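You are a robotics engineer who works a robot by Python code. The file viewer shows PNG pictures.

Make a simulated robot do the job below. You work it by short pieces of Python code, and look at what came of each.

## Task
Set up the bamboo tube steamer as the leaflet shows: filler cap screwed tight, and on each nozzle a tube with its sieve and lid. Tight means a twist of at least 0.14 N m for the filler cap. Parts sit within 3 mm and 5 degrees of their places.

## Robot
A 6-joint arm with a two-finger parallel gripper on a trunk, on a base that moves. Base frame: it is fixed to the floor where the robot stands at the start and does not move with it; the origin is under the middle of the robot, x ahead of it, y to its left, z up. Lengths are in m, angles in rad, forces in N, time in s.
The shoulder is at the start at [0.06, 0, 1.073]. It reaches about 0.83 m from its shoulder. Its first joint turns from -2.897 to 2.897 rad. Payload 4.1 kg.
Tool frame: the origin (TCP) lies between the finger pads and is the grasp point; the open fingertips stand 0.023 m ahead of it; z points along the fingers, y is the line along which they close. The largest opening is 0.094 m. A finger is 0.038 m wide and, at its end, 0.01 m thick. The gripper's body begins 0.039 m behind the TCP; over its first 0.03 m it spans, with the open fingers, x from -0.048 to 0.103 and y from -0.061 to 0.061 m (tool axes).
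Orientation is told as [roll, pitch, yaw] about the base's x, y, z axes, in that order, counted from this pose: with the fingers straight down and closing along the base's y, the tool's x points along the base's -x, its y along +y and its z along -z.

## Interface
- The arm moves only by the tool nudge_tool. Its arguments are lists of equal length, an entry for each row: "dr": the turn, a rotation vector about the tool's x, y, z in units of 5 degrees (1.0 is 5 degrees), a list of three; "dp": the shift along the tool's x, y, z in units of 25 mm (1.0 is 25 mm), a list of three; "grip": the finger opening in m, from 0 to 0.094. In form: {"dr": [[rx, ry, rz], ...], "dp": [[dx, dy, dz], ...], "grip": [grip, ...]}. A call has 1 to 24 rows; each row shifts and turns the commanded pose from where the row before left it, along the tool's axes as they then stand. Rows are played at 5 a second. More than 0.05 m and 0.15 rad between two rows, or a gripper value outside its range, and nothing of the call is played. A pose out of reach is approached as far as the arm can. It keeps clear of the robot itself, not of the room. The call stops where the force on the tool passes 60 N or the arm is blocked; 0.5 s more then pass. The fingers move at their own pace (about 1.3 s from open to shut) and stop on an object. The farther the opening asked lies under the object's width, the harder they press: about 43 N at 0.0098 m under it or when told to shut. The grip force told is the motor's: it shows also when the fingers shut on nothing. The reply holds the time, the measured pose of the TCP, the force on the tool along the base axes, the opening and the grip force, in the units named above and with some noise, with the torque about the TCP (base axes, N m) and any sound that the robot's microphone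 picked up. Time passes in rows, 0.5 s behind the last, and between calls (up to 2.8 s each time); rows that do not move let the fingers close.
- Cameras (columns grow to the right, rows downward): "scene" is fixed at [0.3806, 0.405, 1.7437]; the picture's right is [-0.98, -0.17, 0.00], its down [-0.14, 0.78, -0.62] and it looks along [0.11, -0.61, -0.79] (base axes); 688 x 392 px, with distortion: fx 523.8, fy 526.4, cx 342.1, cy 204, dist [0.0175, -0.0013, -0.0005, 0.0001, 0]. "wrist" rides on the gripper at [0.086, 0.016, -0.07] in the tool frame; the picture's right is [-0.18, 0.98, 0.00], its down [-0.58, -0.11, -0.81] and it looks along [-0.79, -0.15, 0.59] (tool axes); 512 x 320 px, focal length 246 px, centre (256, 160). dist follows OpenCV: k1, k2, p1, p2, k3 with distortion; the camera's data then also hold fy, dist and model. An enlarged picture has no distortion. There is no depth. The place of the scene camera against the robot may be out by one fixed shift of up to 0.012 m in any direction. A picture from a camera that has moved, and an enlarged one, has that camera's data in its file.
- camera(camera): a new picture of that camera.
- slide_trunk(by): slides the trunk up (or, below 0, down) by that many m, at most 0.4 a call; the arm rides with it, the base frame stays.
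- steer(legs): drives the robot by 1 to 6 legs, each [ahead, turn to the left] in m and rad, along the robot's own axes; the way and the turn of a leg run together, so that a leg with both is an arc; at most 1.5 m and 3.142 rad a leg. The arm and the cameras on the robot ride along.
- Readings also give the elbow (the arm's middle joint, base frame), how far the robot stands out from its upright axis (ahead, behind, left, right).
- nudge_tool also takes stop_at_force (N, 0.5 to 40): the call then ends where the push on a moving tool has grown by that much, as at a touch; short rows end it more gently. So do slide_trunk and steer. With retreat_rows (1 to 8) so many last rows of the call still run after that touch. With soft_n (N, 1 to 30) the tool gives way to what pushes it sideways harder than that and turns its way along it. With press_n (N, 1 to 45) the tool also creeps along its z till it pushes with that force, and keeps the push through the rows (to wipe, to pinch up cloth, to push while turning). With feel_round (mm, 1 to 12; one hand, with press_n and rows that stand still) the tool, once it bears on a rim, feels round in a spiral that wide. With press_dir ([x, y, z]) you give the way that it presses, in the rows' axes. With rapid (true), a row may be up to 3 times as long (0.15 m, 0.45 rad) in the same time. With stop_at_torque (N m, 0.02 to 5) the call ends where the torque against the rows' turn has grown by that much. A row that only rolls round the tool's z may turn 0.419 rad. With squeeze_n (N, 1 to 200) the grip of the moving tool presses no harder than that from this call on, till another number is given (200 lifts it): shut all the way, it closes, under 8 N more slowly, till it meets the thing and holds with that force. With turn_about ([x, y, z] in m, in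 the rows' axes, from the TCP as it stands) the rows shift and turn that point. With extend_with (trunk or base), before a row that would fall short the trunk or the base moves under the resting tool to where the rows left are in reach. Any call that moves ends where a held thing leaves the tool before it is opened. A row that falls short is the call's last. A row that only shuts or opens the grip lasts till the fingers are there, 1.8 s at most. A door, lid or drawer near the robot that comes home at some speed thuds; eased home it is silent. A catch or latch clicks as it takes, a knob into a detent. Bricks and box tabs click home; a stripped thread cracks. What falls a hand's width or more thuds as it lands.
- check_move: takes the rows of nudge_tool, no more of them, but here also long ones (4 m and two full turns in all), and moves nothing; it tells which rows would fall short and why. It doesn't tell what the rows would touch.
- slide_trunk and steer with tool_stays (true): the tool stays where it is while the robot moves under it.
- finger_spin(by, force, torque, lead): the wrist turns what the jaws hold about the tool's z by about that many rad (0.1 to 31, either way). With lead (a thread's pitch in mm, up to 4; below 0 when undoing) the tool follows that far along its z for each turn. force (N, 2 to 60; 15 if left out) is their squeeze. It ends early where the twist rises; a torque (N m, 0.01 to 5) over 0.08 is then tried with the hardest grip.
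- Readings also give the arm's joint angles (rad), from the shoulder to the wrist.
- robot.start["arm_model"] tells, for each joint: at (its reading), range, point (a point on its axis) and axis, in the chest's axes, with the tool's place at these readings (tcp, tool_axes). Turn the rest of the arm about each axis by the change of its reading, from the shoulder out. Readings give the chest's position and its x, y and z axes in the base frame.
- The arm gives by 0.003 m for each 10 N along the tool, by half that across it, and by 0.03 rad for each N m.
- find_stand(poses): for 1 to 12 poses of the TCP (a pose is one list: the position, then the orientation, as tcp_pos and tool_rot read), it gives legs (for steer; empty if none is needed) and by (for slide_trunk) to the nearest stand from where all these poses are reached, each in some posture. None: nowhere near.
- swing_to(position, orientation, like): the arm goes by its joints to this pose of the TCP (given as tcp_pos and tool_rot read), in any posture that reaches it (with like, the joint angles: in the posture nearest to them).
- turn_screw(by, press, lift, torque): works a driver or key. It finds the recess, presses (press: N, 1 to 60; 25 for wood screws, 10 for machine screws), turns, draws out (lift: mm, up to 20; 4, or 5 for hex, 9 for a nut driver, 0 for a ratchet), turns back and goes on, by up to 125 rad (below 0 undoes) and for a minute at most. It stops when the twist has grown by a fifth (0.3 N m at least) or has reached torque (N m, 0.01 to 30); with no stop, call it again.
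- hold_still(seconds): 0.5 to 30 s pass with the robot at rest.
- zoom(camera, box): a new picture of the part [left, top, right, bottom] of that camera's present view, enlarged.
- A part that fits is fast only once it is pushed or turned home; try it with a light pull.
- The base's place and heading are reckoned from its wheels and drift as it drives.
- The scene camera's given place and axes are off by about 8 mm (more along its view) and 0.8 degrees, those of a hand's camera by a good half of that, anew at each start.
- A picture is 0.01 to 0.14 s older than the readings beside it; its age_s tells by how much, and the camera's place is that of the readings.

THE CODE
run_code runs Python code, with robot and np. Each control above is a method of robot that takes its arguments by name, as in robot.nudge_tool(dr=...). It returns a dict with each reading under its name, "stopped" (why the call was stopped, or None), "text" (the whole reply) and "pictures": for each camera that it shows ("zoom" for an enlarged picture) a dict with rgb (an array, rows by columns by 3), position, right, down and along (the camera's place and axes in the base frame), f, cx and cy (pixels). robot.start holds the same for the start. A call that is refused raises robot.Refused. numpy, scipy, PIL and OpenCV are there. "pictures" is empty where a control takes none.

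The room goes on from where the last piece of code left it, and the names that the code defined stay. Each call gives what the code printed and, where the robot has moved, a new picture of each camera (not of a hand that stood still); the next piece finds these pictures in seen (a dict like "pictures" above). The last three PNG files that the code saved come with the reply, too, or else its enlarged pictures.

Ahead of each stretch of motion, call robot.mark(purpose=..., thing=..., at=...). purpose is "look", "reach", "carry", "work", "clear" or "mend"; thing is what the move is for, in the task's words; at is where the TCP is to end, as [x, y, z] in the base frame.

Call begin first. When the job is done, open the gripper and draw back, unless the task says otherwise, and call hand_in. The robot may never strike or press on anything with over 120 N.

Request:
begin()

```text
The code runs in /workdir/runs/start0.
time_s: 0.0
tcp_pos: [0.1314, -0.4096, 1.2125]
tool_rot: [0.001, 0.001, -0.001]
contact_force: [-0.7, 0.2, -0.8]
moment: [0.01, 0.0, 0.01]
gripper_width: 0.0941
gripper_force: 0.1
joint angles: [1.398, 0.133, 0.0, 1.511, 0.0, 1.497, -1.396]
elbow: [0.073, -0.0776, 1.3759]
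trunk travel left (down, up): [-0.503, 0.087]
robot x, y, heading: [0.0002, -0.0002, 0.003]
stands out: [0.255, 0.255, 0.268, 0.471]
chest position: [0.0002, 0.0008, 1.0736]
chest axes: [[1.0, 0.0, 0.0], [0.0, 1.0, 0.0], [0.0, 0.0, 1.0]]
at 0 s; pictures: scene, wrist
```

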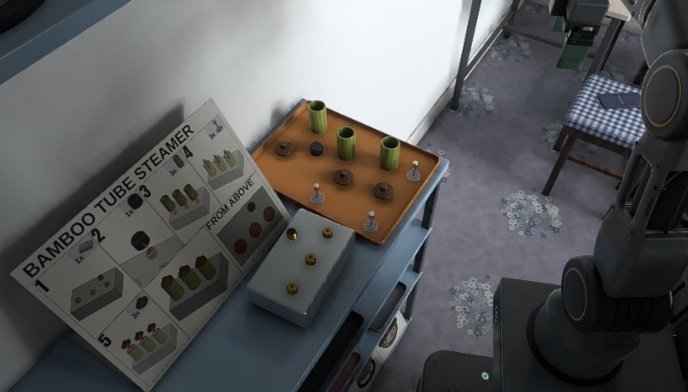

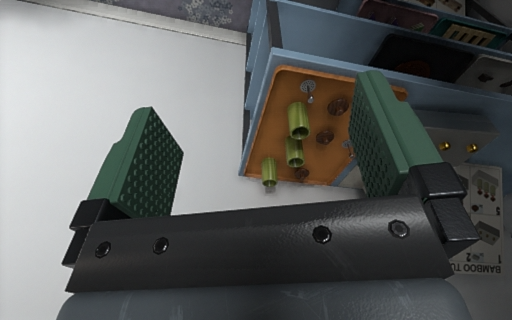

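```python
print(robot.start.keys())
print(robot.start['arm_model'])
for k,v in robot.start['pictures'].items():
    print(k,{a:b for a,b in v.items() if a!='rgb'})
r=robot.zoom(camera='scene',box=[0,90,300,392])
r=robot.zoom(camera='scene',box=[240,85,450,250])
r=robot.zoom(camera='scene',box=[235,195,375,335])
print({a:b for a,b in r['pictures']['zoom'].items() if a!='rgb'}, r['pictures']['zoom']['rgb'].shape)
```

```text
dict_keys(['stopped', 'text', 'time_s', 'tcp_pos', 'tool_rot', 'contact_force', 'moment', 'gripper_width', 'gripper_force', 'joint angles', 'elbow', 'trunk travel left (down, up)', 'robot x, y, heading', 'stands out', 'chest position', 'chest axes', 'pictures', 'arm_model'])
{'at': [1.39783, 0.13177, 0.0, 1.51111, -0.00087, 1.49784, -1.39661], 'range': [[-2.86234, 2.86234], [-1.46608, 2.05949], [0.0, 0.0], [0.03491, 2.56563], [-2.86234, 2.86234], [-2.00713, 2.00713], [-3.00197, 3.00197]], 'point': [[0.06, 0.0, -0.1608], [0.06, 0.0, 0.0001], [0.0622, -0.0121, 0.0929], [0.0733, -0.0758, 0.3048], [0.0923, -0.1842, 0.3331], [0.1316, -0.4093, 0.3166], [0.1315, -0.4094, 0.2466]], 'axis': [[0.0, 0.0, -1.0], [0.9851, 0.1721, 0.0], [0.0, 0.0, 0.0], [0.9851, 0.1721, 0.0], [0.1717, -0.9825, -0.072], [0.9851, 0.1722, -0.0009], [-0.0008, -0.0009, -1.0]], 'slides': [False, False, False, False, False, False, False], 'tcp': [0.1314, -0.4095, 0.1396], 'tool_axes': [[-1.0, 0.0011, 0.0008], [0.0011, 1.0, -0.0009], [-0.0008, -0.0009, -1.0]]}
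scene {'position': array([0.3806, 0.405 , 1.7437]), 'right': array([-0.9847, -0.1743,  0.    ]), 'down': array([-0.1374,  0.7761, -0.6154]), 'along': array([ 0.1073, -0.606 , -0.7882]), 'f': 523.8, 'cx': 342.1, 'cy': 204.0, 'fy': 526.4, 'dist': array([ 0.0175, -0.0013, -0.0005,  0.0001,  0.    ]), 'model': 'radial', 'age_s': 0.058}
wrist {'position': array([ 0.0471, -0.3933,  1.2827]), 'right': array([ 1.869e-01,  9.824e-01, -3.000e-04]), 'down': array([ 0.582 , -0.1104,  0.8056]), 'along': array([ 0.7914, -0.1507, -0.5924]), 'f': 246.4, 'cx': 256.0, 'cy': 160.0, 'age_s': 0.047}
{'position': array([0.3806, 0.405 , 1.7437]), 'right': array([-0.9847, -0.1743,  0.    ]), 'down': array([-0.1374,  0.7761, -0.6154]), 'along': array([ 0.1073, -0.606 , -0.7882]), 'f': 1461.8, 'cx': 447.4, 'cy': 24.9, 'age_s': 0.058} (389, 688, 3)
at 0 s; pictures: 002_zoom.png, 003_zoom.png, 004_zoom.png
```

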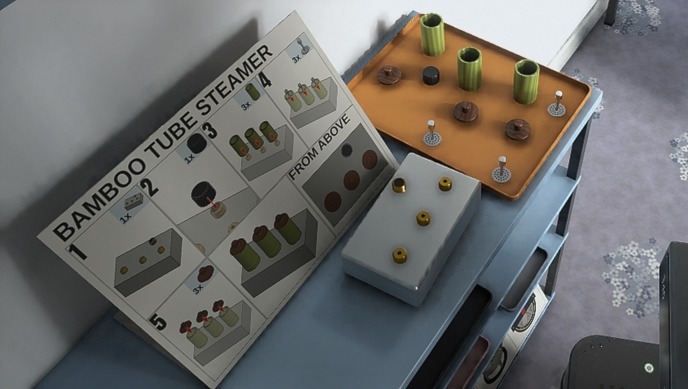

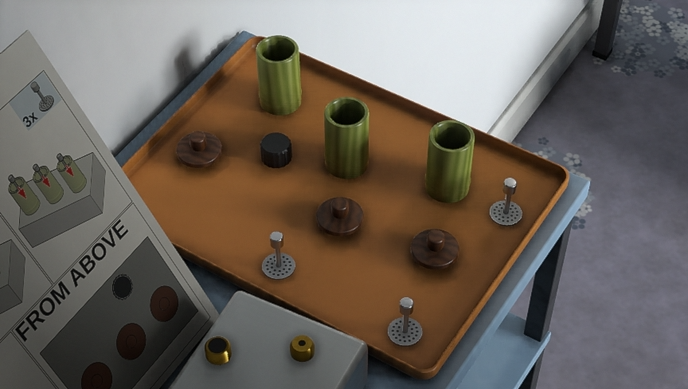

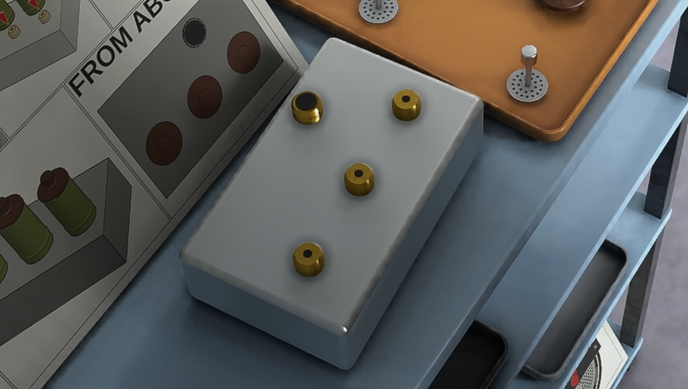

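```python
import cv2
from PIL import Image
def Z(cam,box):
    return robot.zoom(camera=cam,box=box)['pictures']['zoom']
def save(a,name,gain=1.0):
    Image.fromarray(np.clip(a.astype(float)*gain,0,255).astype(np.uint8)).save(name)
a=Z('scene',[150,105,264,170]);b=Z('scene',[150,145,264,210]);c=Z('scene',[110,180,224,245]);d=Z('scene',[90,220,204,285])
save(np.vstack([np.hstack([a['rgb'],b['rgb']]),np.hstack([c['rgb'],d['rgb']])]),'l1.png',1.8)
a=Z('scene',[80,285,204,355]);b=Z('scene',[80,315,204,385]);c=Z('scene',[130,250,254,320]);d=Z('scene',[180,190,304,260])
save(np.vstack([np.hstack([a['rgb'],b['rgb']]),np.hstack([c['rgb'],d['rgb']])]),'l2.png',1.8)
```

```text
at 0 s; pictures: l1.png, l2.png
```

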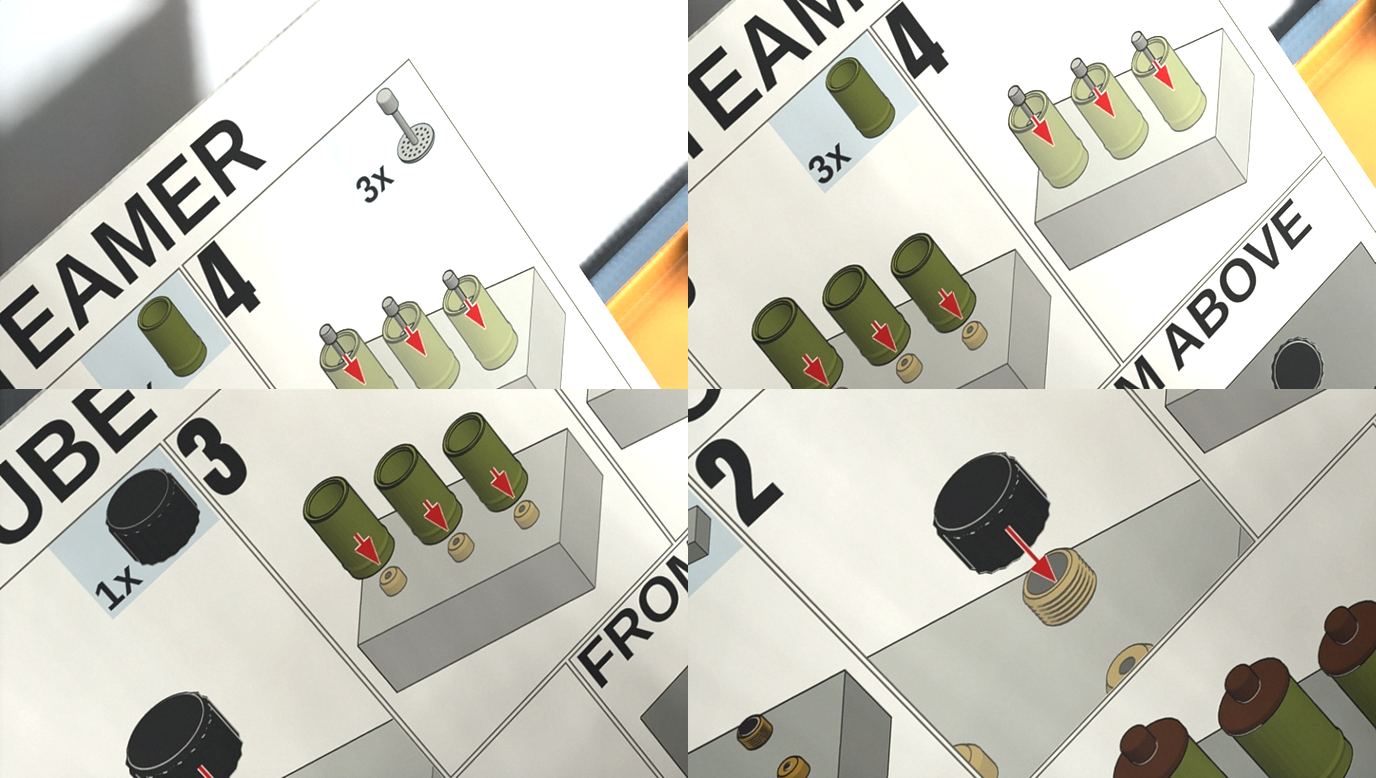

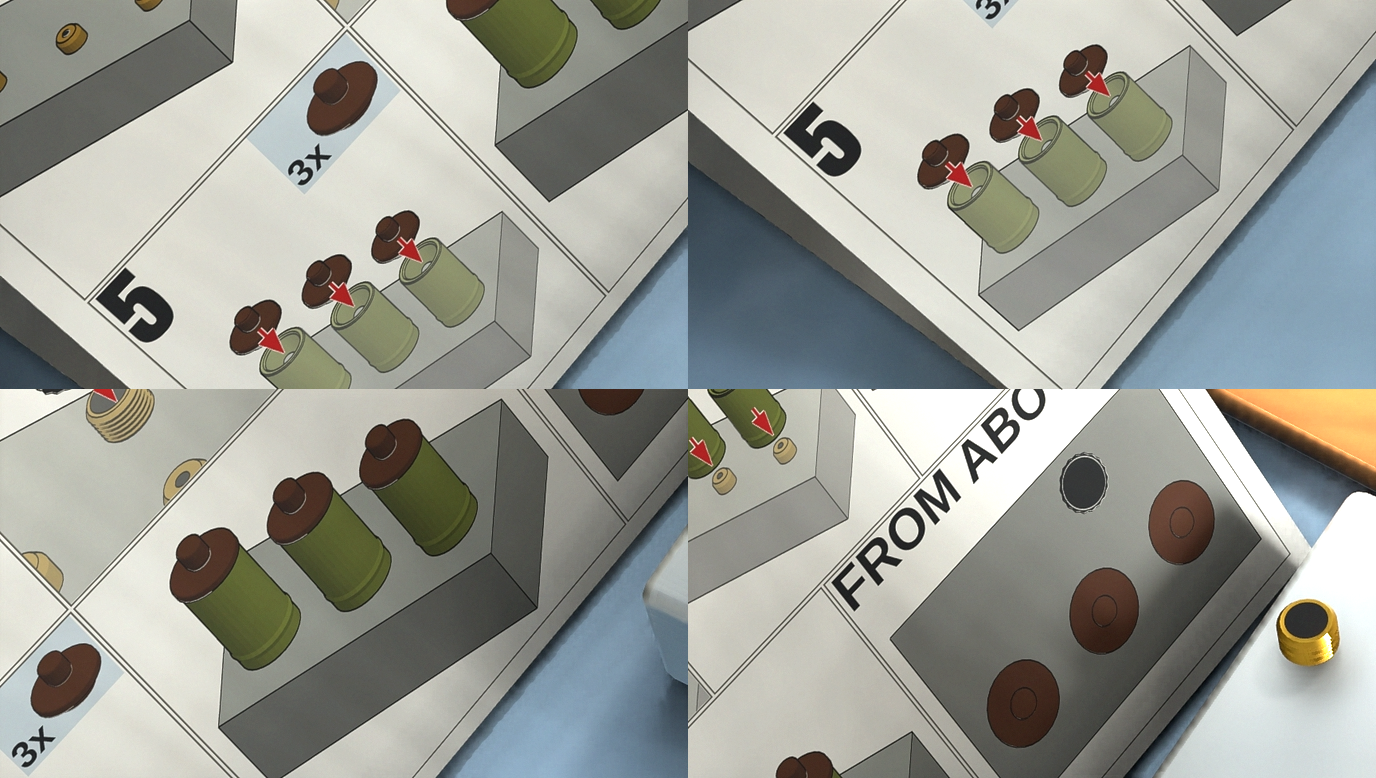

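```python
S={}
S['a']=Z('scene',[265,95,379,160]);S['b']=Z('scene',[325,120,439,185]);S['c']=Z('scene',[295,165,409,230]);S['d']=Z('scene',[255,215,369,280])
save(np.vstack([np.hstack([S['a']['rgb'],S['b']['rgb']]),np.hstack([S['c']['rgb'],S['d']['rgb']])]),'s1.png',1.3)
W={}
W['a']=Z('wrist',[250,70,370,145]);W['b']=Z('wrist',[250,125,370,200]);W['c']=Z('wrist',[392,100,512,175]);W['d']=Z('wrist',[392,160,512,235])
save(np.vstack([np.hstack([W['a']['rgb'],W['b']['rgb']]),np.hstack([W['c']['rgb'],W['d']['rgb']])]),'w1.png',1.6)
for k in W: print(W[k]['rgb'].shape,{a:b for a,b in W[k].items() if a!='rgb'})
for k in S: print(S[k]['rgb'].shape,{a:b for a,b in S[k].items() if a!='rgb'})
```

```text
(320, 512, 3) {'position': array([ 0.0471, -0.3933,  1.2827]), 'right': array([ 1.869e-01,  9.824e-01, -3.000e-04]), 'down': array([ 0.582 , -0.1104,  0.8056]), 'along': array([ 0.7914, -0.1507, -0.5924]), 'f': 1051.3, 'cx': 25.6, 'cy': 384.0, 'age_s': 0.047}
(320, 512, 3) {'position': array([ 0.0471, -0.3933,  1.2827]), 'right': array([ 1.869e-01,  9.824e-01, -3.000e-04]), 'down': array([ 0.582 , -0.1104,  0.8056]), 'along': array([ 0.7914, -0.1507, -0.5924]), 'f': 1051.3, 'cx': 25.6, 'cy': 149.3, 'age_s': 0.047}
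(320, 512, 3) {'position': array([ 0.0471, -0.3933,  1.2827]), 'right': array([ 1.869e-01,  9.824e-01, -3.000e-04]), 'down': array([ 0.582 , -0.1104,  0.8056]), 'along': array([ 0.7914, -0.1507, -0.5924]), 'f': 1051.3, 'cx': -580.3, 'cy': 256.0, 'age_s': 0.047}
(320, 512, 3) {'position': array([ 0.0471, -0.3933,  1.2827]), 'right': array([ 1.869e-01,  9.824e-01, -3.000e-04]), 'down': array([ 0.582 , -0.1104,  0.8056]), 'along': array([ 0.7914, -0.1507, -0.5924]), 'f': 1051.3, 'cx': -580.3, 'cy': 0.0, 'age_s': 0.047}
(389, 688, 3) {'position': array([0.3806, 0.405 , 1.7437]), 'right': array([-0.9847, -0.1743,  0.    ]), 'down': array([-0.1374,  0.7761, -0.6154]), 'along': array([ 0.1073, -0.606 , -0.7882]), 'f': 3148.8, 'cx': 464.6, 'cy': 651.3, 'age_s': 0.058}
(389, 688, 3) {'position': array([0.3806, 0.405 , 1.7437]), 'right': array([-0.9847, -0.1743,  0.    ]), 'down': array([-0.1374,  0.7761, -0.6154]), 'along': array([ 0.1073, -0.606 , -0.7882]), 'f': 3148.8, 'cx': 104.2, 'cy': 502.2, 'age_s': 0.058}
(389, 688, 3) {'position': array([0.3806, 0.405 , 1.7437]), 'right': array([-0.9847, -0.1743,  0.    ]), 'down': array([-0.1374,  0.7761, -0.6154]), 'along': array([ 0.1073, -0.606 , -0.7882]), 'f': 3144.8, 'cx': 284.6, 'cy': 233.1, 'age_s': 0.058}
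(389, 688, 3) {'position': array([0.3806, 0.405 , 1.7437]), 'right': array([-0.9847, -0.1743,  0.    ]), 'down': array([-0.1374,  0.7761, -0.6154]), 'along': array([ 0.1073, -0.606 , -0.7882]), 'f': 3148.8, 'cx': 524.7, 'cy': -66.0, 'age_s': 0.058}
at 0 s; pictures: s1.png, w1.png
```

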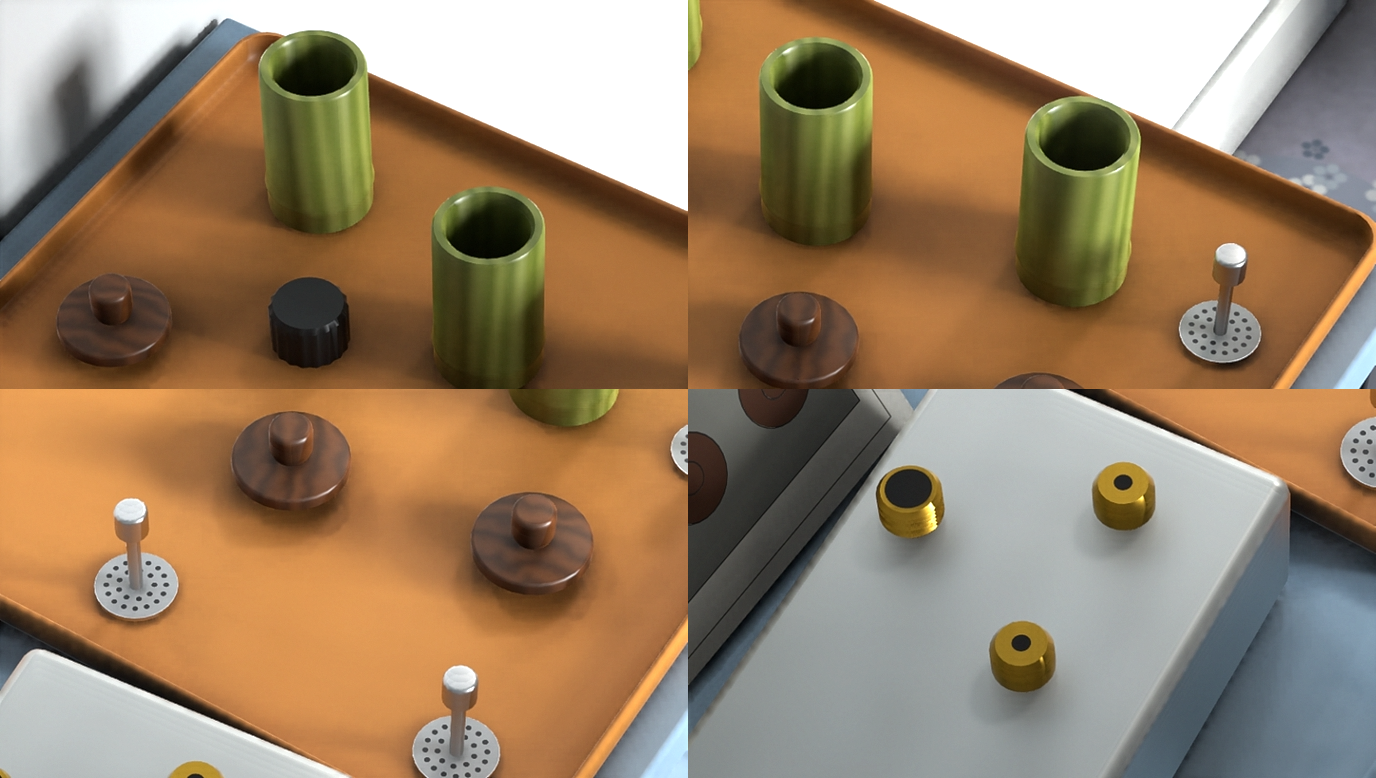

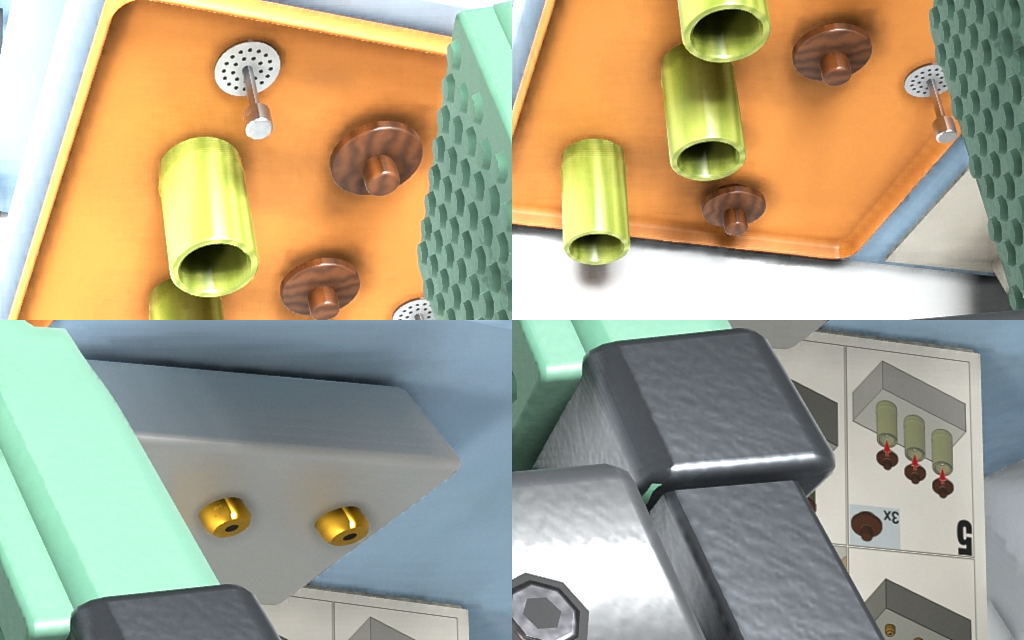

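```python
S['e']=Z('scene',[240,265,354,330])
save(S['e']['rgb'],'e.png',1.3)
def ray(p,u,v):
    d=p['along']+p['right']*(u-p['cx'])/p['f']+p['down']*(v-p['cy'])/p.get('fy',p['f'])
    return np.array(p['position']),d/np.linalg.norm(d)
def tri(*rs):
    A=np.zeros((3,3));b=np.zeros(3)
    for o,d in rs:
        M=np.eye(3)-np.outer(d,d);A+=M;b+=M@o
    x=np.linalg.solve(A,b)
    return x,[np.linalg.norm(np.cross(x-o,d)) for o,d in rs]
def onz(p,u,v,z):
    o,d=ray(p,u,v);return o+d*(z-o[2])/d[2]
def proj(p,X):
    d=np.array(X)-p['position'];w=d@p['along']
    return np.array([p['cx']+p['f']*(d@p['right'])/w,p['cy']+p.get('fy',p['f'])*(d@p['down'])/w]).T
np.set_printoptions(precision=4,suppress=True,linewidth=150)
prs={'tubeA':(('b',1081-688,135),('a',213,269)),
'tubeB':(('b',816-688,76),('b',708-512,159)),
'tubeC':(('a',313,66),('b',596-512,248)),
'sv1top':(('b',1231-688,254),('a',258,128)),
'sv1base':(('b',1220-688,331),('a',247,68)),
'lidAtop':(('c',535,509-389),('a',383,183)),
'lidBtop':(('c',290,427-389),('b',837-512,74)),
'lidCtop':(('a',109,288),('b',736-512,227)),
'sv3top':(('c',130,510-389),('b',947-512,134)),
'n2':(('d',1021-688,643-389),('c',232,528-320)),
}
for k,(s,w) in prs.items():
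    print(k,*tri(ray(S[s[0]],*s[1:]),ray(W[w[0]],*w[1:])))
```

```text
tubeA [ 0.4158 -0.3768  0.9552] [np.float64(0.0019928920828428042), np.float64(0.0019928920828427028)]
tubeB [ 0.5122 -0.39    0.9552] [np.float64(0.0015076570325729054), np.float64(0.0015076570325728395)]
tubeC [ 0.5909 -0.4614  0.9555] [np.float64(0.000989289334486563), np.float64(0.0009892893344866532)]
sv1top [ 0.3581 -0.3528  0.9306] [np.float64(0.0022827972136937546), np.float64(0.002282797213693744)]
sv1base [ 0.3576 -0.3524  0.8905] [np.float64(0.0021983701059333227), np.float64(0.002198370105933211)]
lidAtop [ 0.4157 -0.2936  0.9151] [np.float64(0.0021292061875120903), np.float64(0.0021292061875120066)]
lidBtop [ 0.5054 -0.3166  0.9139] [np.float64(0.0022302843087765693), np.float64(0.0022302843087766344)]
lidCtop [ 0.651  -0.3756  0.9138] [np.float64(0.001202248799824814), np.float64(0.0012022487998247938)]
sv3top [ 0.55   -0.2574  0.9294] [np.float64(0.001811957177515438), np.float64(0.0018119571775153777)]
n2 [ 0.5222 -0.0735  0.9545] [np.float64(0.0007449879635042407), np.float64(0.0007449879635042485)]
at 0 s; pictures: e.png
```

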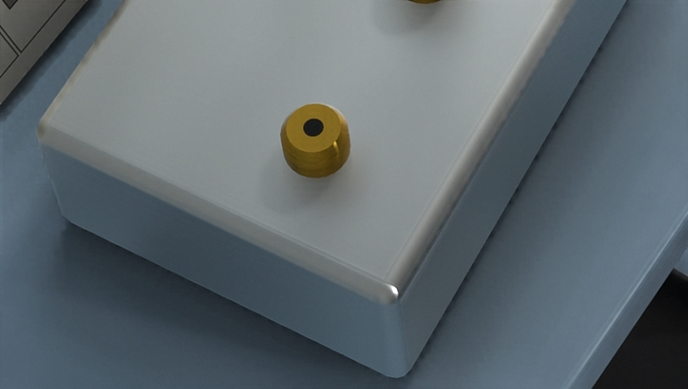

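```python
print('n3',tri(ray(S['e'],313,127),ray(W['c'],349,537-320)))
zt=0.889
for k,(s,u,v,z) in {'n1':('d',1123-688,482-389,.9545),'n2':('d',1021-688,643-389,.9545),'n3':('e',313,127,.9545),'neck':('d',909-688,487-389,.9545),
 'cap':('a',309,302,.906),'capL':('a',269,306,.904),'capR':('a',349,306,.904),'sv2top':('c',460,677-389,.930),'sv2base':('c',456,750-389,.8905),'sv3base':('c',136,586-389,.8905),
 'tubeL':('b',1022-688,135,.955),'tubeR':('b',1140-688,135,.955),'tubeiL':('b',1034-688,135,.955),'tubeiR':('b',1128-688,135,.955),
 'svL':('c',94,586-389,.8905),'svR':('c',179,586-389,.8905),'svkL':('c',114,516-389,.928),'svkR':('c',148,516-389,.928),
 'lidL':('c',471,541-389,.901),'lidR':('c',594,541-389,.901),'lidkL':('c',512,515-389,.912),'lidkR':('c',558,515-389,.912),
 'nL':('d',989-688,655-389,.948),'nR':('d',1056-688,655-389,.948),'neL':('d',876-688,495-389,.95),'neR':('d',944-688,495-389,.95),
 'box1':('e',38,130,.94),'box2':('e',396,297,.94),'box3':('d',1288-688,484-389,.94),'box4':('c',30,650-389,.94),'box2b':('e',400,378,.885)}.items():
    print(k,onz(S[s],u,v,z))
sp=robot.start['pictures']['scene']
print('leaflet bottom',onz(sp,148,392,.885),onz(sp,291,216,.885))
print('table corner',onz(sp,449,160,.885),onz(sp,303,98,.885),onz(sp,295,392,.885))
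```

```text
n3 (array([ 0.5411, -0.0125,  0.9542]), [np.float64(0.000498794641841566), np.float64(0.0004987946418415744)])
n1 [ 0.5043 -0.1362  0.9545]
n2 [ 0.5228 -0.0742  0.9545]
n3 [ 0.5414 -0.0128  0.9545]
neck [ 0.5683 -0.123   0.9545]
cap [ 0.5798 -0.3903  0.906 ]
capL [ 0.5944 -0.3876  0.904 ]
capR [ 0.5653 -0.3927  0.904 ]
sv2top [ 0.4315 -0.2083  0.93  ]
sv2base [ 0.431  -0.2076  0.8905]
sv3base [ 0.5503 -0.2576  0.8905]
tubeL [ 0.4373 -0.3758  0.955 ]
tubeR [ 0.3966 -0.383   0.955 ]
tubeiL [ 0.4331 -0.3765  0.955 ]
tubeiR [ 0.4008 -0.3822  0.955 ]
svL [ 0.5647 -0.2551  0.8905]
svR [ 0.5356 -0.2602  0.8905]
svkL [ 0.5564 -0.2569  0.928 ]
svkR [ 0.545  -0.2589  0.928 ]
lidL [ 0.4379 -0.2893  0.901 ]
lidR [ 0.3958 -0.2968  0.901 ]
lidkL [ 0.4248 -0.2942  0.912 ]
lidkR [ 0.4092 -0.297   0.912 ]
nL [ 0.5324 -0.0724  0.948 ]
nR [ 0.5129 -0.0758  0.948 ]
neL [ 0.5787 -0.1213  0.95  ]
neR [ 0.5581 -0.125   0.95  ]
box1 [ 0.6223 -0.0057  0.94  ]
box2 [0.5092 0.0276 0.94  ]
box3 [ 0.4558 -0.1544  0.94  ]
box4 [ 0.5688 -0.1874  0.94  ]
box2b [0.5113 0.0268 0.885 ]
leaflet bottom [0.7411 0.1799 0.885 ] [ 0.5949 -0.2065  0.885 ]
table corner [ 0.2848 -0.4184  0.885 ] [ 0.6501 -0.5636  0.885 ] [0.5056 0.1382 0.885 ]
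at 0 s; pictures: none, as the robot has not moved
```

```python
g=Z('scene',[510,0,650,80]);b=Z('scene',[340,196,688,392])
save(np.vstack([g['rgb'],b['rgb']]),'g.png',2.2)
w=Z('wrist',[0,0,512,320]);W['full']=w
save(cv2.resize(w['rgb'],None,fx=2.5,fy=2.5,interpolation=cv2.INTER_CUBIC),'w.png',1.5)
poses=[[.580,-.390,.92,0,0,-.6],[.591,-.461,.955,0,0,-.6],[.591,-.461,1.08,0,0,-.6],[.651,-.376,.925,0,0,-.5],[.651,-.376,1.08,0,0,-.5],[.541,-.013,1.0,0,0,-1.8],[.358,-.353,.94,0,0,-.5],[.431,-.208,.94,0,0,-.5],[.541,-.013,1.11,0,0,-.3]]
print(robot.find_stand(poses=poses))
```

```text
{'stopped': None, 'text': 'legs: [[0.0, -0.785], [0.1061, 0.0], [0.0, 0.524]]\nby: 0.0', 'legs': [[0.0, -0.785], [0.1061, 0.0], [0.0, 0.524]], 'by': 0.0, 'pictures': {}}
at 0 s; pictures: scene, wrist, g.png, w.png
```

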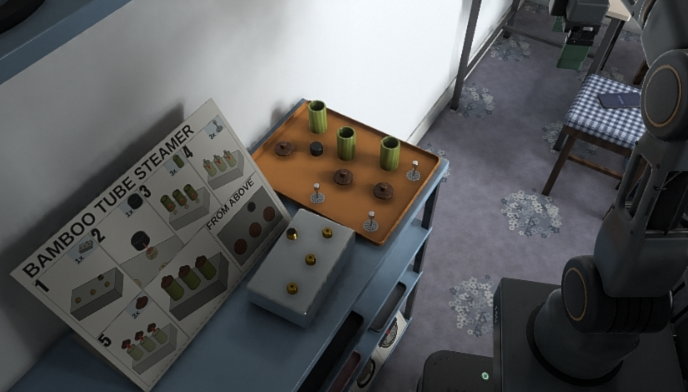

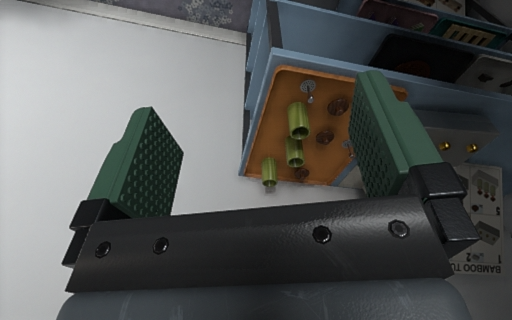

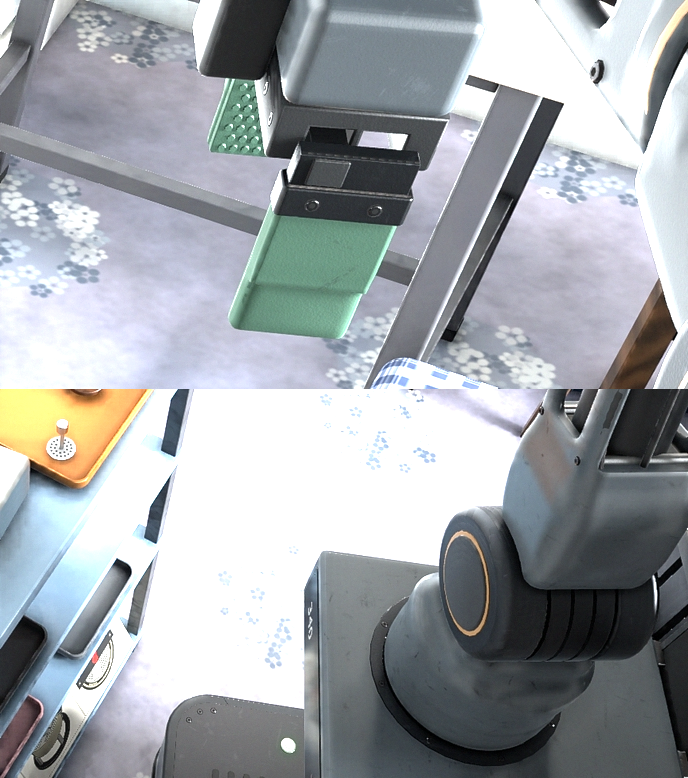

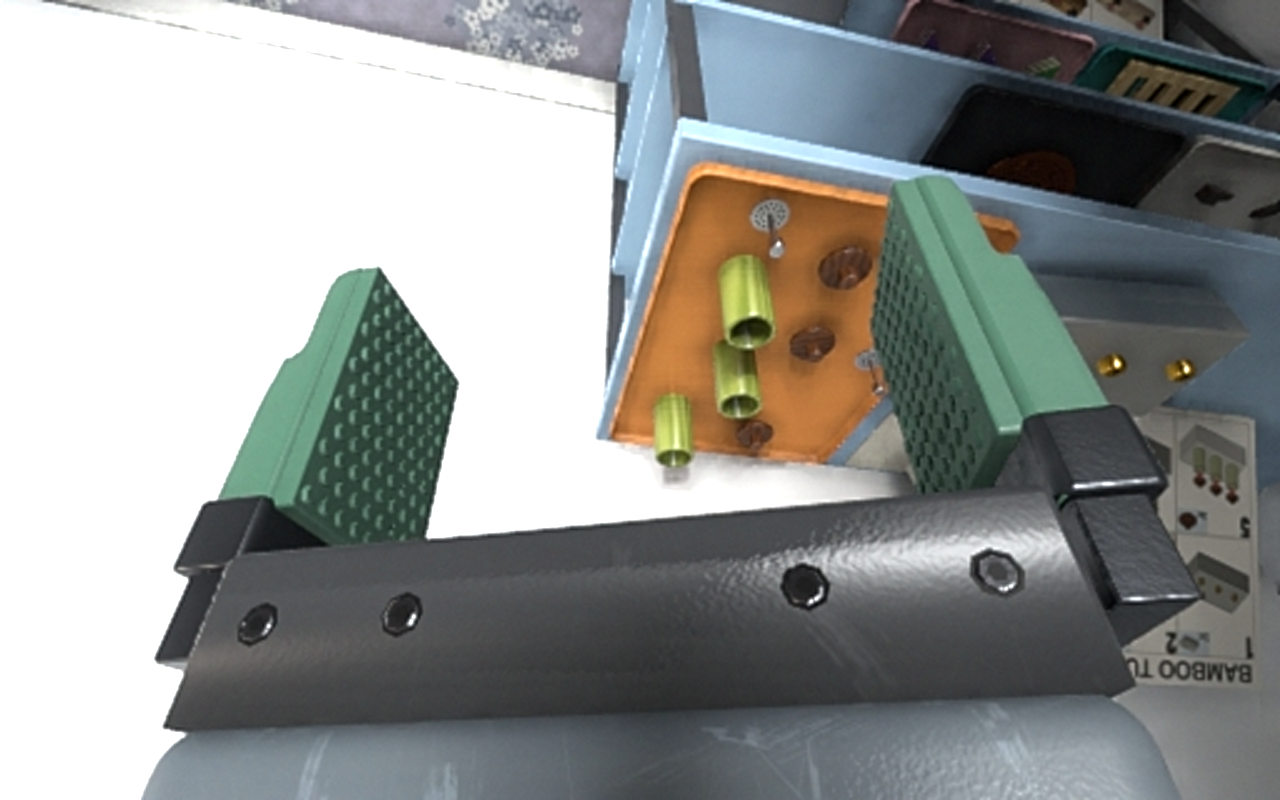

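```python
from scipy.optimize import least_squares
from scipy.spatial.transform import Rotation as Rot
BL=onz(sp,149,393,.885);BR=onz(sp,291,218,.885)
e=(BL-BR)/np.linalg.norm(BL-BR)
def onplane(p,u,v,P0,n):
    o,d=ray(p,u,v);return o+d*((P0-o)@n)/(d@n)
TL=onplane(sp,12.5,273,BL,e);TR=onplane(sp,212,98,BR,e)
print(BL,BR,TL,TR)
nl=np.cross(e,TL-BL);nl/=np.linalg.norm(nl);print(nl)
for z in [.94,.98,1.02,1.05,1.1]:
    print(z,(np.array([.568,-.123,z])-BL)@nl/np.linalg.norm(nl[:2]),(np.array([.651,-.376,z])-BR)@e,(np.array([.55,-.257,z])-BR)@e)
print('base corner',[onz(sp,428,357,z) for z in (.15,.25,.35)])
print('chest corner',onz(sp,502,279,.91))
R0=np.diag([-1.,1,-1])
def Rof(rpy): return Rot.from_euler('xyz',rpy).as_matrix()@R0
am=robot.start['arm_model']
def fk(q):
    R=np.eye(3);t=np.zeros(3)
    for i in range(7):
        a=np.array(am['axis'][i]);p=np.array(am['point'][i])
        Ri=Rot.from_rotvec(a*(q[i]-am['at'][i])).as_matrix()
        t=t+R@(p-Ri@p);R=R@Ri
    return R@np.array(am['tcp'])+t,R@np.array(am['tool_axes']).T
def ik(P,psi,base=(0,0,0),cz=1.0736):
    Rb=Rot.from_euler('z',base[2]).as_matrix()
    Pc=Rb.T@(np.array(P)-[base[0],base[1],cz]);Rc=Rb.T@Rof([0,0,psi])
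    def f(x):
        q=[x[0],x[1],0,x[2],x[3],x[4],x[5]];p,R=fk(q)
        return np.r_[p-Pc,.3*Rot.from_matrix(R.T@Rc).as_rotvec()]
    s=least_squares(f,[0,.5,1.2,0,1.4,0]);return s.x,np.linalg.norm(s.fun)
for P,psi in [([.591,-.461,1.06],-.7),([.591,-.461,.955],-.7),([.651,-.376,1.06],-.7),([.651,-.376,.925],-.7),([.431,-.208,.94],-.4),([.504,-.136,1.0],-1.86),([.541,-.013,1.0],-1.86),([.568,-.123,.98],1.2)]:
    print(P,psi,*ik(P,psi,(.102,-.021,-.4)))
# finger corners in the wrist picture
st=robot.start;wp=st['pictures']['wrist'];Rt=Rof(st['tool_rot']);Pt=np.array(st['tcp_pos'])
for c in [(.019,-.047,.023),(-.019,-.047,.023),(.019,.047,.023),(-.019,.047,.023),(.019,-.047,-.035),(.019,.047,-.035),(.025,-.05,-.039),(.025,.05,-.039)]:
    print(c,proj(wp,Pt+Rt@np.array(c))*2.5,proj(g,Pt+Rt@np.array(c)))
```

```text
[0.7388 0.1811 0.885 ] [ 0.5937 -0.2016  0.885 ] [0.8767 0.1289 1.1357] [ 0.7276 -0.2523  1.1364]
[ 0.8061 -0.3055 -0.5069]
0.94 -0.08427012305606457 -0.1427901829526154 -0.06731322861687601
0.98 -0.1077890394743164 -0.1427901829526154 -0.067313228616876
1.02 -0.1313079558925682 -0.1427901829526154 -0.06731322861687598
1.05 -0.14894714320625707 -0.14279018295261536 -0.06731322861687598
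1.1 -0.17834578872907184 -0.14279018295261536 -0.06731322861687597
base corner [array([ 0.2255, -0.269 ,  0.15  ]), array([ 0.2352, -0.2267,  0.25  ]), array([ 0.245 , -0.1844,  0.35  ])]
chest corner [ 0.178  -0.1172  0.91  ]
[0.591, -0.461, 1.06] -0.7 [ 0.3653  0.8745  0.83    0.0001  1.4369 -0.0653] 7.481414071502967e-12
[0.591, -0.461, 0.955] -0.7 [ 0.3653  0.9538  1.0012  0.0001  1.1864 -0.0653] 1.2071615676820849e-11
[0.651, -0.376, 1.06] -0.7 [0.1915 0.8391 0.8927 0.0001 1.4097 0.1085] 4.2280933628286075e-09
[0.651, -0.376, 0.925] -0.7 [0.1915 0.9672 1.0695 0.0001 1.1047 0.1085] 1.3358132818314332e-13
[0.431, -0.208, 0.94] -0.4 [ 0.1389  0.1972  2.336   0.0001  0.6083 -0.1389] 2.12314172411926e-11
[0.504, -0.136, 1.0] -1.86 [-0.1415  0.1573  2.1495  0.0001  0.8347  1.6015] 1.6125667938423508e-10
[0.541, -0.013, 1.0] -1.86 [-0.4814  0.2291  2.0529  0.0001  0.8595  1.9414] 3.726473053693393e-15
[0.568, -0.123, 0.98] 1.2 [-0.2108  0.3548  1.9429  0.0001  0.8438 -1.3892] 1.6957590522833474e-15
(0.019, -0.047, 0.023) [375.7556 240.385 ] [328.7574 186.7568]
(-0.019, -0.047, 0.023) [459.7644 366.0752] [221.2982 175.9803]
(0.019, 0.047, 0.023) [895.6971 156.5576] [354.9055 348.0476]
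(-0.019, 0.047, 0.023) [870.4219 314.7512] [240.3376 335.8112]
(0.019, -0.047, -0.035) [264.8394 524.6411] [387.4572  42.1018]
(0.019, 0.047, -0.035) [1024.2419  457.679 ] [419.0941 202.326 ]
(0.025, -0.05, -0.039) [198.4453 536.1864] [408.7836  28.4868]
(0.025, 0.05, -0.039) [1091.0839  458.8948] [444.2445 199.0991]
at 0 s; pictures: none, as the robot has not moved
```

```python
LOG=[]
cur=robot.start
def upd(r,show=True):
    global cur
    cur=r;LOG.append(r)
    if show: print({k:r[k] for k in ['stopped','time_s','tcp_pos','tool_rot','contact_force','moment','gripper_width','gripper_force']})
    return r
robot.mark(purpose='reach',thing='filler cap',at=[0.063,-0.45,1.2125])
r=upd(robot.steer(legs=[[0.10,-0.39]]))
print(r['text'])
for k,v in r['pictures'].items(): print(k,{a:b for a,b in v.items() if a!='rgb'})
```

```text
{'stopped': None, 'time_s': 1.6, 'tcp_pos': [0.0633, -0.4477, 1.2118], 'tool_rot': [0.001, 0.0, -0.392], 'contact_force': [0.2, -0.1, 0.2], 'moment': [-0.01, 0.03, 0.01], 'gripper_width': 0.0941, 'gripper_force': 0.1}
time_s: 1.6
tcp_pos: [0.0633, -0.4477, 1.2118]
tool_rot: [0.001, 0.0, -0.392]
contact_force: [0.2, -0.1, 0.2]
moment: [-0.01, 0.03, 0.01]
gripper_width: 0.0941
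gripper_force: 0.1
joint angles: [1.398, 0.133, 0.0, 1.511, 0.0, 1.497, -1.398]
elbow: [0.1379, -0.1146, 1.3777]
trunk travel left (down, up): [-0.503, 0.087]
robot x, y, heading: [0.0965, -0.0194, -0.392]
stands out: [0.264, 0.255, 0.268, 0.471]
chest position: [0.0987, -0.0184, 1.0726]
chest axes: [[0.9245, -0.3812, 0.0], [0.3812, 0.9245, 0.0], [0.0, 0.0, 1.0]]
at 2 s; pictures: scene, wrist
```

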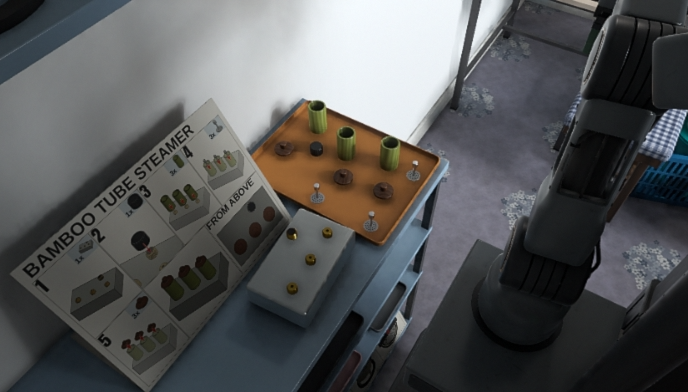

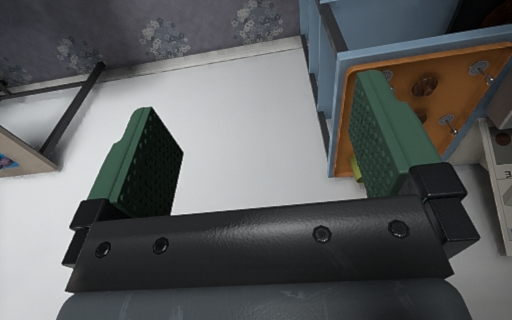

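```python
n_=np.array([.93,-.369,0])
w2=cur['pictures']['wrist']
print('wall',[ (onz(w2,u,v,0.0),onz(w2,u,v,0.0)@n_) for u,v in [(120,64),(295,36)]])
VIEWS=[]
def note_view(name,pic=None,r=None):
    r=r or cur
    VIEWS.append(dict(name=name,P=np.array(r['tcp_pos']),R=Rof(r['tool_rot']),pic=pic or r['pictures']['wrist']))
from scipy.ndimage import gaussian_filter1d
def plan(wps,psi=None,grip=None,v=0.22,w=0.6,rnd=0.02,start=None,gwin=(0,1),twin=(0,1),nmin=2,Rend=None):
    """rows for a rounded path through wps, ending with the fingers straight down at yaw psi"""
    P0,Rs=start if start is not None else (np.array(cur['tcp_pos']),Rof(cur['tool_rot']))
    Re=Rend if Rend is not None else (Rs if psi is None else Rof([0,0,psi]))
    pts=np.array([P0]+[np.array(p,float) for p in wps])
    s=np.r_[0,np.cumsum(np.linalg.norm(np.diff(pts,axis=0),axis=1))];L=max(s[-1],1e-6)
    ss=np.linspace(0,L,600);C=np.stack([np.interp(ss,s,pts[:,i]) for i in range(3)],1)
    if len(wps)>1 and rnd>0:
        E=np.vstack([2*C[0]-C[:0:-1],C,2*C[-1]-C[-2::-1]])
        C=gaussian_filter1d(E,rnd/L*600,axis=0)[599:1199]
    rv=Rot.from_matrix(Rs.T@Re).as_rotvec();ang=np.linalg.norm(rv)
    n=int(min(24,max(nmin,np.ceil(L/v*5*1.25),np.ceil(ang/w*5*1.25/(twin[1]-twin[0])))))
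    t=(np.arange(n)+.5)/n;vel=np.minimum(1,np.minimum(t/.2,(1-t)/.25)+.08);u=np.cumsum(vel)/vel.sum()
    dr=[];dp=[];gs=[];Pp,Rp=P0,Rs
    g1=G[0] if grip is None else grip
    for k in range(n):
        Pk=np.array([np.interp(u[k],np.linspace(0,1,600),C[:,i]) for i in range(3)])
        Rk=Rs@Rot.from_rotvec(rv*np.clip((u[k]-twin[0])/(twin[1]-twin[0]),0,1)).as_matrix()
        dp.append((Rp.T@(Pk-Pp)/.025).tolist());dr.append((Rot.from_matrix(Rp.T@Rk).as_rotvec()/np.radians(5)).tolist())
        gs.append(g1 if u[k]>=gwin[0] else G[0]);Pp,Rp=Pk,Rk
    return dict(dr=dr,dp=dp,grip=gs)
G=[0.094]
def go(wps,psi=None,grip=None,extra={},**kw):
    rows=plan(wps,psi,grip,**kw)
    r=robot.nudge_tool(**rows,**extra);G[0]=rows['grip'][-1]
    return upd(r)
def big(name,pic=None,gain=1.3,k=2.5):
    pic=pic or cur['pictures']['wrist']
    save(cv2.resize(pic['rgb'],None,fx=k,fy=k,interpolation=cv2.INTER_CUBIC),name,gain)
def mosaic(cam,box,k=4):
    """stitched enlarged wrist picture (k times) of box"""
    l,t,r_,b=box;tw,th=512//k,320//k
    nx=int(np.ceil((r_-l)/tw));ny=int(np.ceil((b-t)/th));l=min(l,512-nx*tw);t=min(t,320-ny*th)
    tiles=[[Z(cam,[l+i*tw,t+j*th,l+(i+1)*tw,t+(j+1)*th]) for i in range(nx)] for j in range(ny)]
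    p=dict(tiles[0][0]);p['rgb']=np.vstack([np.hstack([x['rgb'] for x in row]) for row in tiles])
    for key in ['position','right','down','along']: p[key]=np.mean([x[key] for row in tiles for x in row],0)
    p['P']=np.array(cur['tcp_pos']);p['R']=Rof(cur['tool_rot'])
    return p
M={}
M[1]=mosaic('wrist',[256,0,512,240])
rows=plan([[.25,-.41,1.15],[.42,-.35,1.07]],-.45)
print(robot.check_move(**rows)['text'])
robot.mark(purpose='reach',thing='filler cap',at=[0.58,-0.39,0.92])
go([[.25,-.41,1.15],[.42,-.35,1.07]],-.45,rnd=.05)
M[2]=mosaic('wrist',[0,0,512,240]);save(M[2]['rgb'],'m2.png',1.2)
```

```text
Traceback (most recent call last):
  File "code9", line 2, in <module>
    w2=cur['pictures']['wrist']
       ~~~~~~~~~~~~~~~^^^^^^^^^
KeyError: 'wrist'
at 2 s; pictures: none, as the robot has not moved
```

```python
n_=np.array([.93,-.369,0])
w2=seen['wrist']
print('wall',[ (onz(w2,u,v,0.0),onz(w2,u,v,0.0)@n_) for u,v in [(120,64),(295,36)]])
from scipy.ndimage import gaussian_filter1d
def plan(wps,psi=None,grip=None,v=0.22,w=0.55,rnd=0.02,start=None,gwin=(0,1),twin=(0,1),nmin=2,Rend=None):
    """rows for a rounded path through wps, ending with the fingers straight down at yaw psi"""
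    P0,Rs=start if start is not None else (np.array(cur['tcp_pos']),Rof(cur['tool_rot']))
    Re=Rend if Rend is not None else (Rs if psi is None else Rof([0,0,psi]))
    pts=np.array([P0]+[np.array(p,float) for p in wps])
    s=np.r_[0,np.cumsum(np.linalg.norm(np.diff(pts,axis=0),axis=1))];L=max(s[-1],1e-6)
    ss=np.linspace(0,L,600);C=np.stack([np.interp(ss,s,pts[:,i]) for i in range(3)],1)
    if len(wps)>1 and rnd>0:
        E=np.vstack([2*C[0]-C[:0:-1],C,2*C[-1]-C[-2::-1]])
        C=gaussian_filter1d(E,rnd/L*600,axis=0)[599:1199]
    rv=Rot.from_matrix(Rs.T@Re).as_rotvec();ang=np.linalg.norm(rv)
    n=int(min(24,max(nmin,np.ceil(L/v*5*1.25),np.ceil(ang/w*5*1.25/(twin[1]-twin[0])))))
    t=(np.arange(n)+.5)/n;vel=np.minimum(1,np.minimum(t/.2,(1-t)/.25)+.08);u=np.cumsum(vel)/vel.sum()
    dr=[];dp=[];gs=[];Pp,Rp=P0,Rs
    g1=G[0] if grip is None else grip
    for k in range(n):
        Pk=np.array([np.interp(u[k],np.linspace(0,1,600),C[:,i]) for i in range(3)])
        Rk=Rs@Rot.from_rotvec(rv*np.clip((u[k]-twin[0])/(twin[1]-twin[0]),0,1)).as_matrix()
        dp.append((Rp.T@(Pk-Pp)/.025).tolist());dr.append((Rot.from_matrix(Rp.T@Rk).as_rotvec()/np.radians(5)).tolist())
        gs.append(g1 if u[k]>=gwin[0] else G[0]);Pp,Rp=Pk,Rk
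    return dict(dr=dr,dp=dp,grip=gs)
G=[0.094]
def go(wps,psi=None,grip=None,extra={},**kw):
    rows=plan(wps,psi,grip,**kw)
    r=robot.nudge_tool(**rows,**extra);G[0]=rows['grip'][-1]
    return upd(r)
def mosaic(cam,box,k=4):
    """stitched enlarged wrist picture (k times) of box"""
    l,t,r_,b=box;tw,th=512//k,320//k
    nx=int(np.ceil((r_-l)/tw));ny=int(np.ceil((b-t)/th));l=min(l,512-nx*tw);t=min(t,320-ny*th)
    tiles=[[Z(cam,[l+i*tw,t+j*th,l+(i+1)*tw,t+(j+1)*th]) for i in range(nx)] for j in range(ny)]
    p=dict(tiles[0][0]);p['rgb']=np.vstack([np.hstack([x['rgb'] for x in row]) for row in tiles])
    for key in ['position','right','down','along']: p[key]=np.mean([x[key] for row in tiles for x in row],0)
    p['P']=np.array(cur['tcp_pos']);p['R']=Rof(cur['tool_rot'])
    return p
M={}
M[1]=mosaic('wrist',[256,0,512,240])
rows=plan([[.25,-.41,1.15],[.42,-.35,1.07]],-.45)
print(robot.check_move(**rows)['text'])
robot.mark(purpose='reach',thing='filler cap',at=[0.58,-0.39,0.92])
go([[.25,-.41,1.15],[.42,-.35,1.07]],-.45,rnd=.05)
M[2]=mosaic('wrist',[0,0,512,240]);save(M[2]['rgb'],'m2.png',1.2)
```

```text
wall [(array([ 0.2474, -1.4997,  0.    ]), np.float64(0.7834957883372334)), (array([ 0.6502, -0.5858,  0.    ]), np.float64(0.8208605554511033))]
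every row is in reach
{'stopped': None, 'time_s': 4.4, 'tcp_pos': [0.42, -0.3505, 1.07], 'tool_rot': [-0.005, 0.001, -0.448], 'contact_force': [0.5, -0.7, 0.0], 'moment': [-0.03, 0.02, -0.01], 'gripper_width': 0.0941, 'gripper_force': 0.0}
at 4 s; pictures: scene, wrist
```

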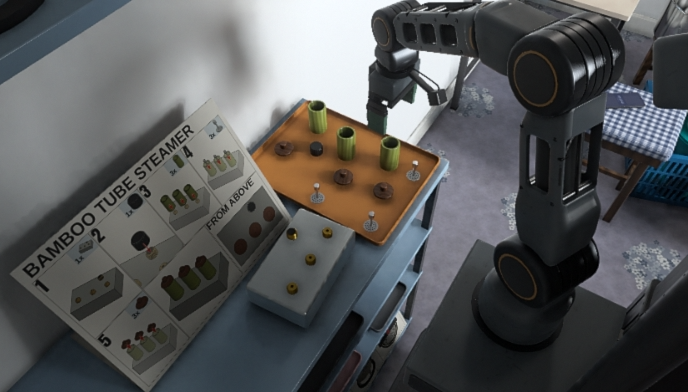

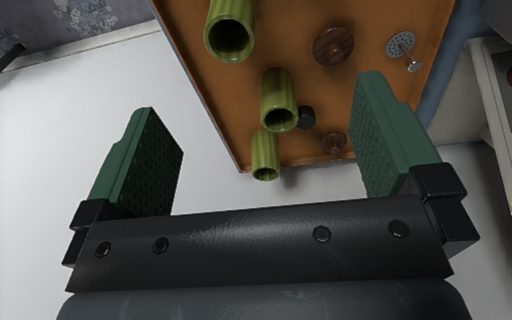

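```python
g2=Z('scene',[330,60,470,140]);g2['P']=np.array(cur['tcp_pos']);g2['R']=Rof(cur['tool_rot'])
save(cv2.resize(g2['rgb'],None,fx=2,fy=2,interpolation=cv2.INTER_CUBIC),'g2.png',1.6)
save(M[2]['rgb'][0:800,500:1800],'m2c.png',1.5)
save(M[1]['rgb'],'m1.png',1.5)
print({a:b for a,b in M[2].items() if a!='rgb'})
```

```text
{'position': array([ 0.3512, -0.2972,  1.1413]), 'right': array([ 0.592 ,  0.8059, -0.0026]), 'down': array([ 0.4775, -0.3482,  0.8068]), 'along': array([ 0.6493, -0.4788, -0.5909]), 'f': 985.6, 'cx': 1024.0, 'cy': 640.0, 'age_s': 0.026, 'P': array([ 0.42  , -0.3505,  1.07  ]), 'R': array([[-0.9013,  0.4332, -0.0031],
       [ 0.4332,  0.9013, -0.0041],
       [ 0.001 , -0.005 , -1.    ]])}
at 4 s; pictures: g2.png, m2c.png, m1.png
```

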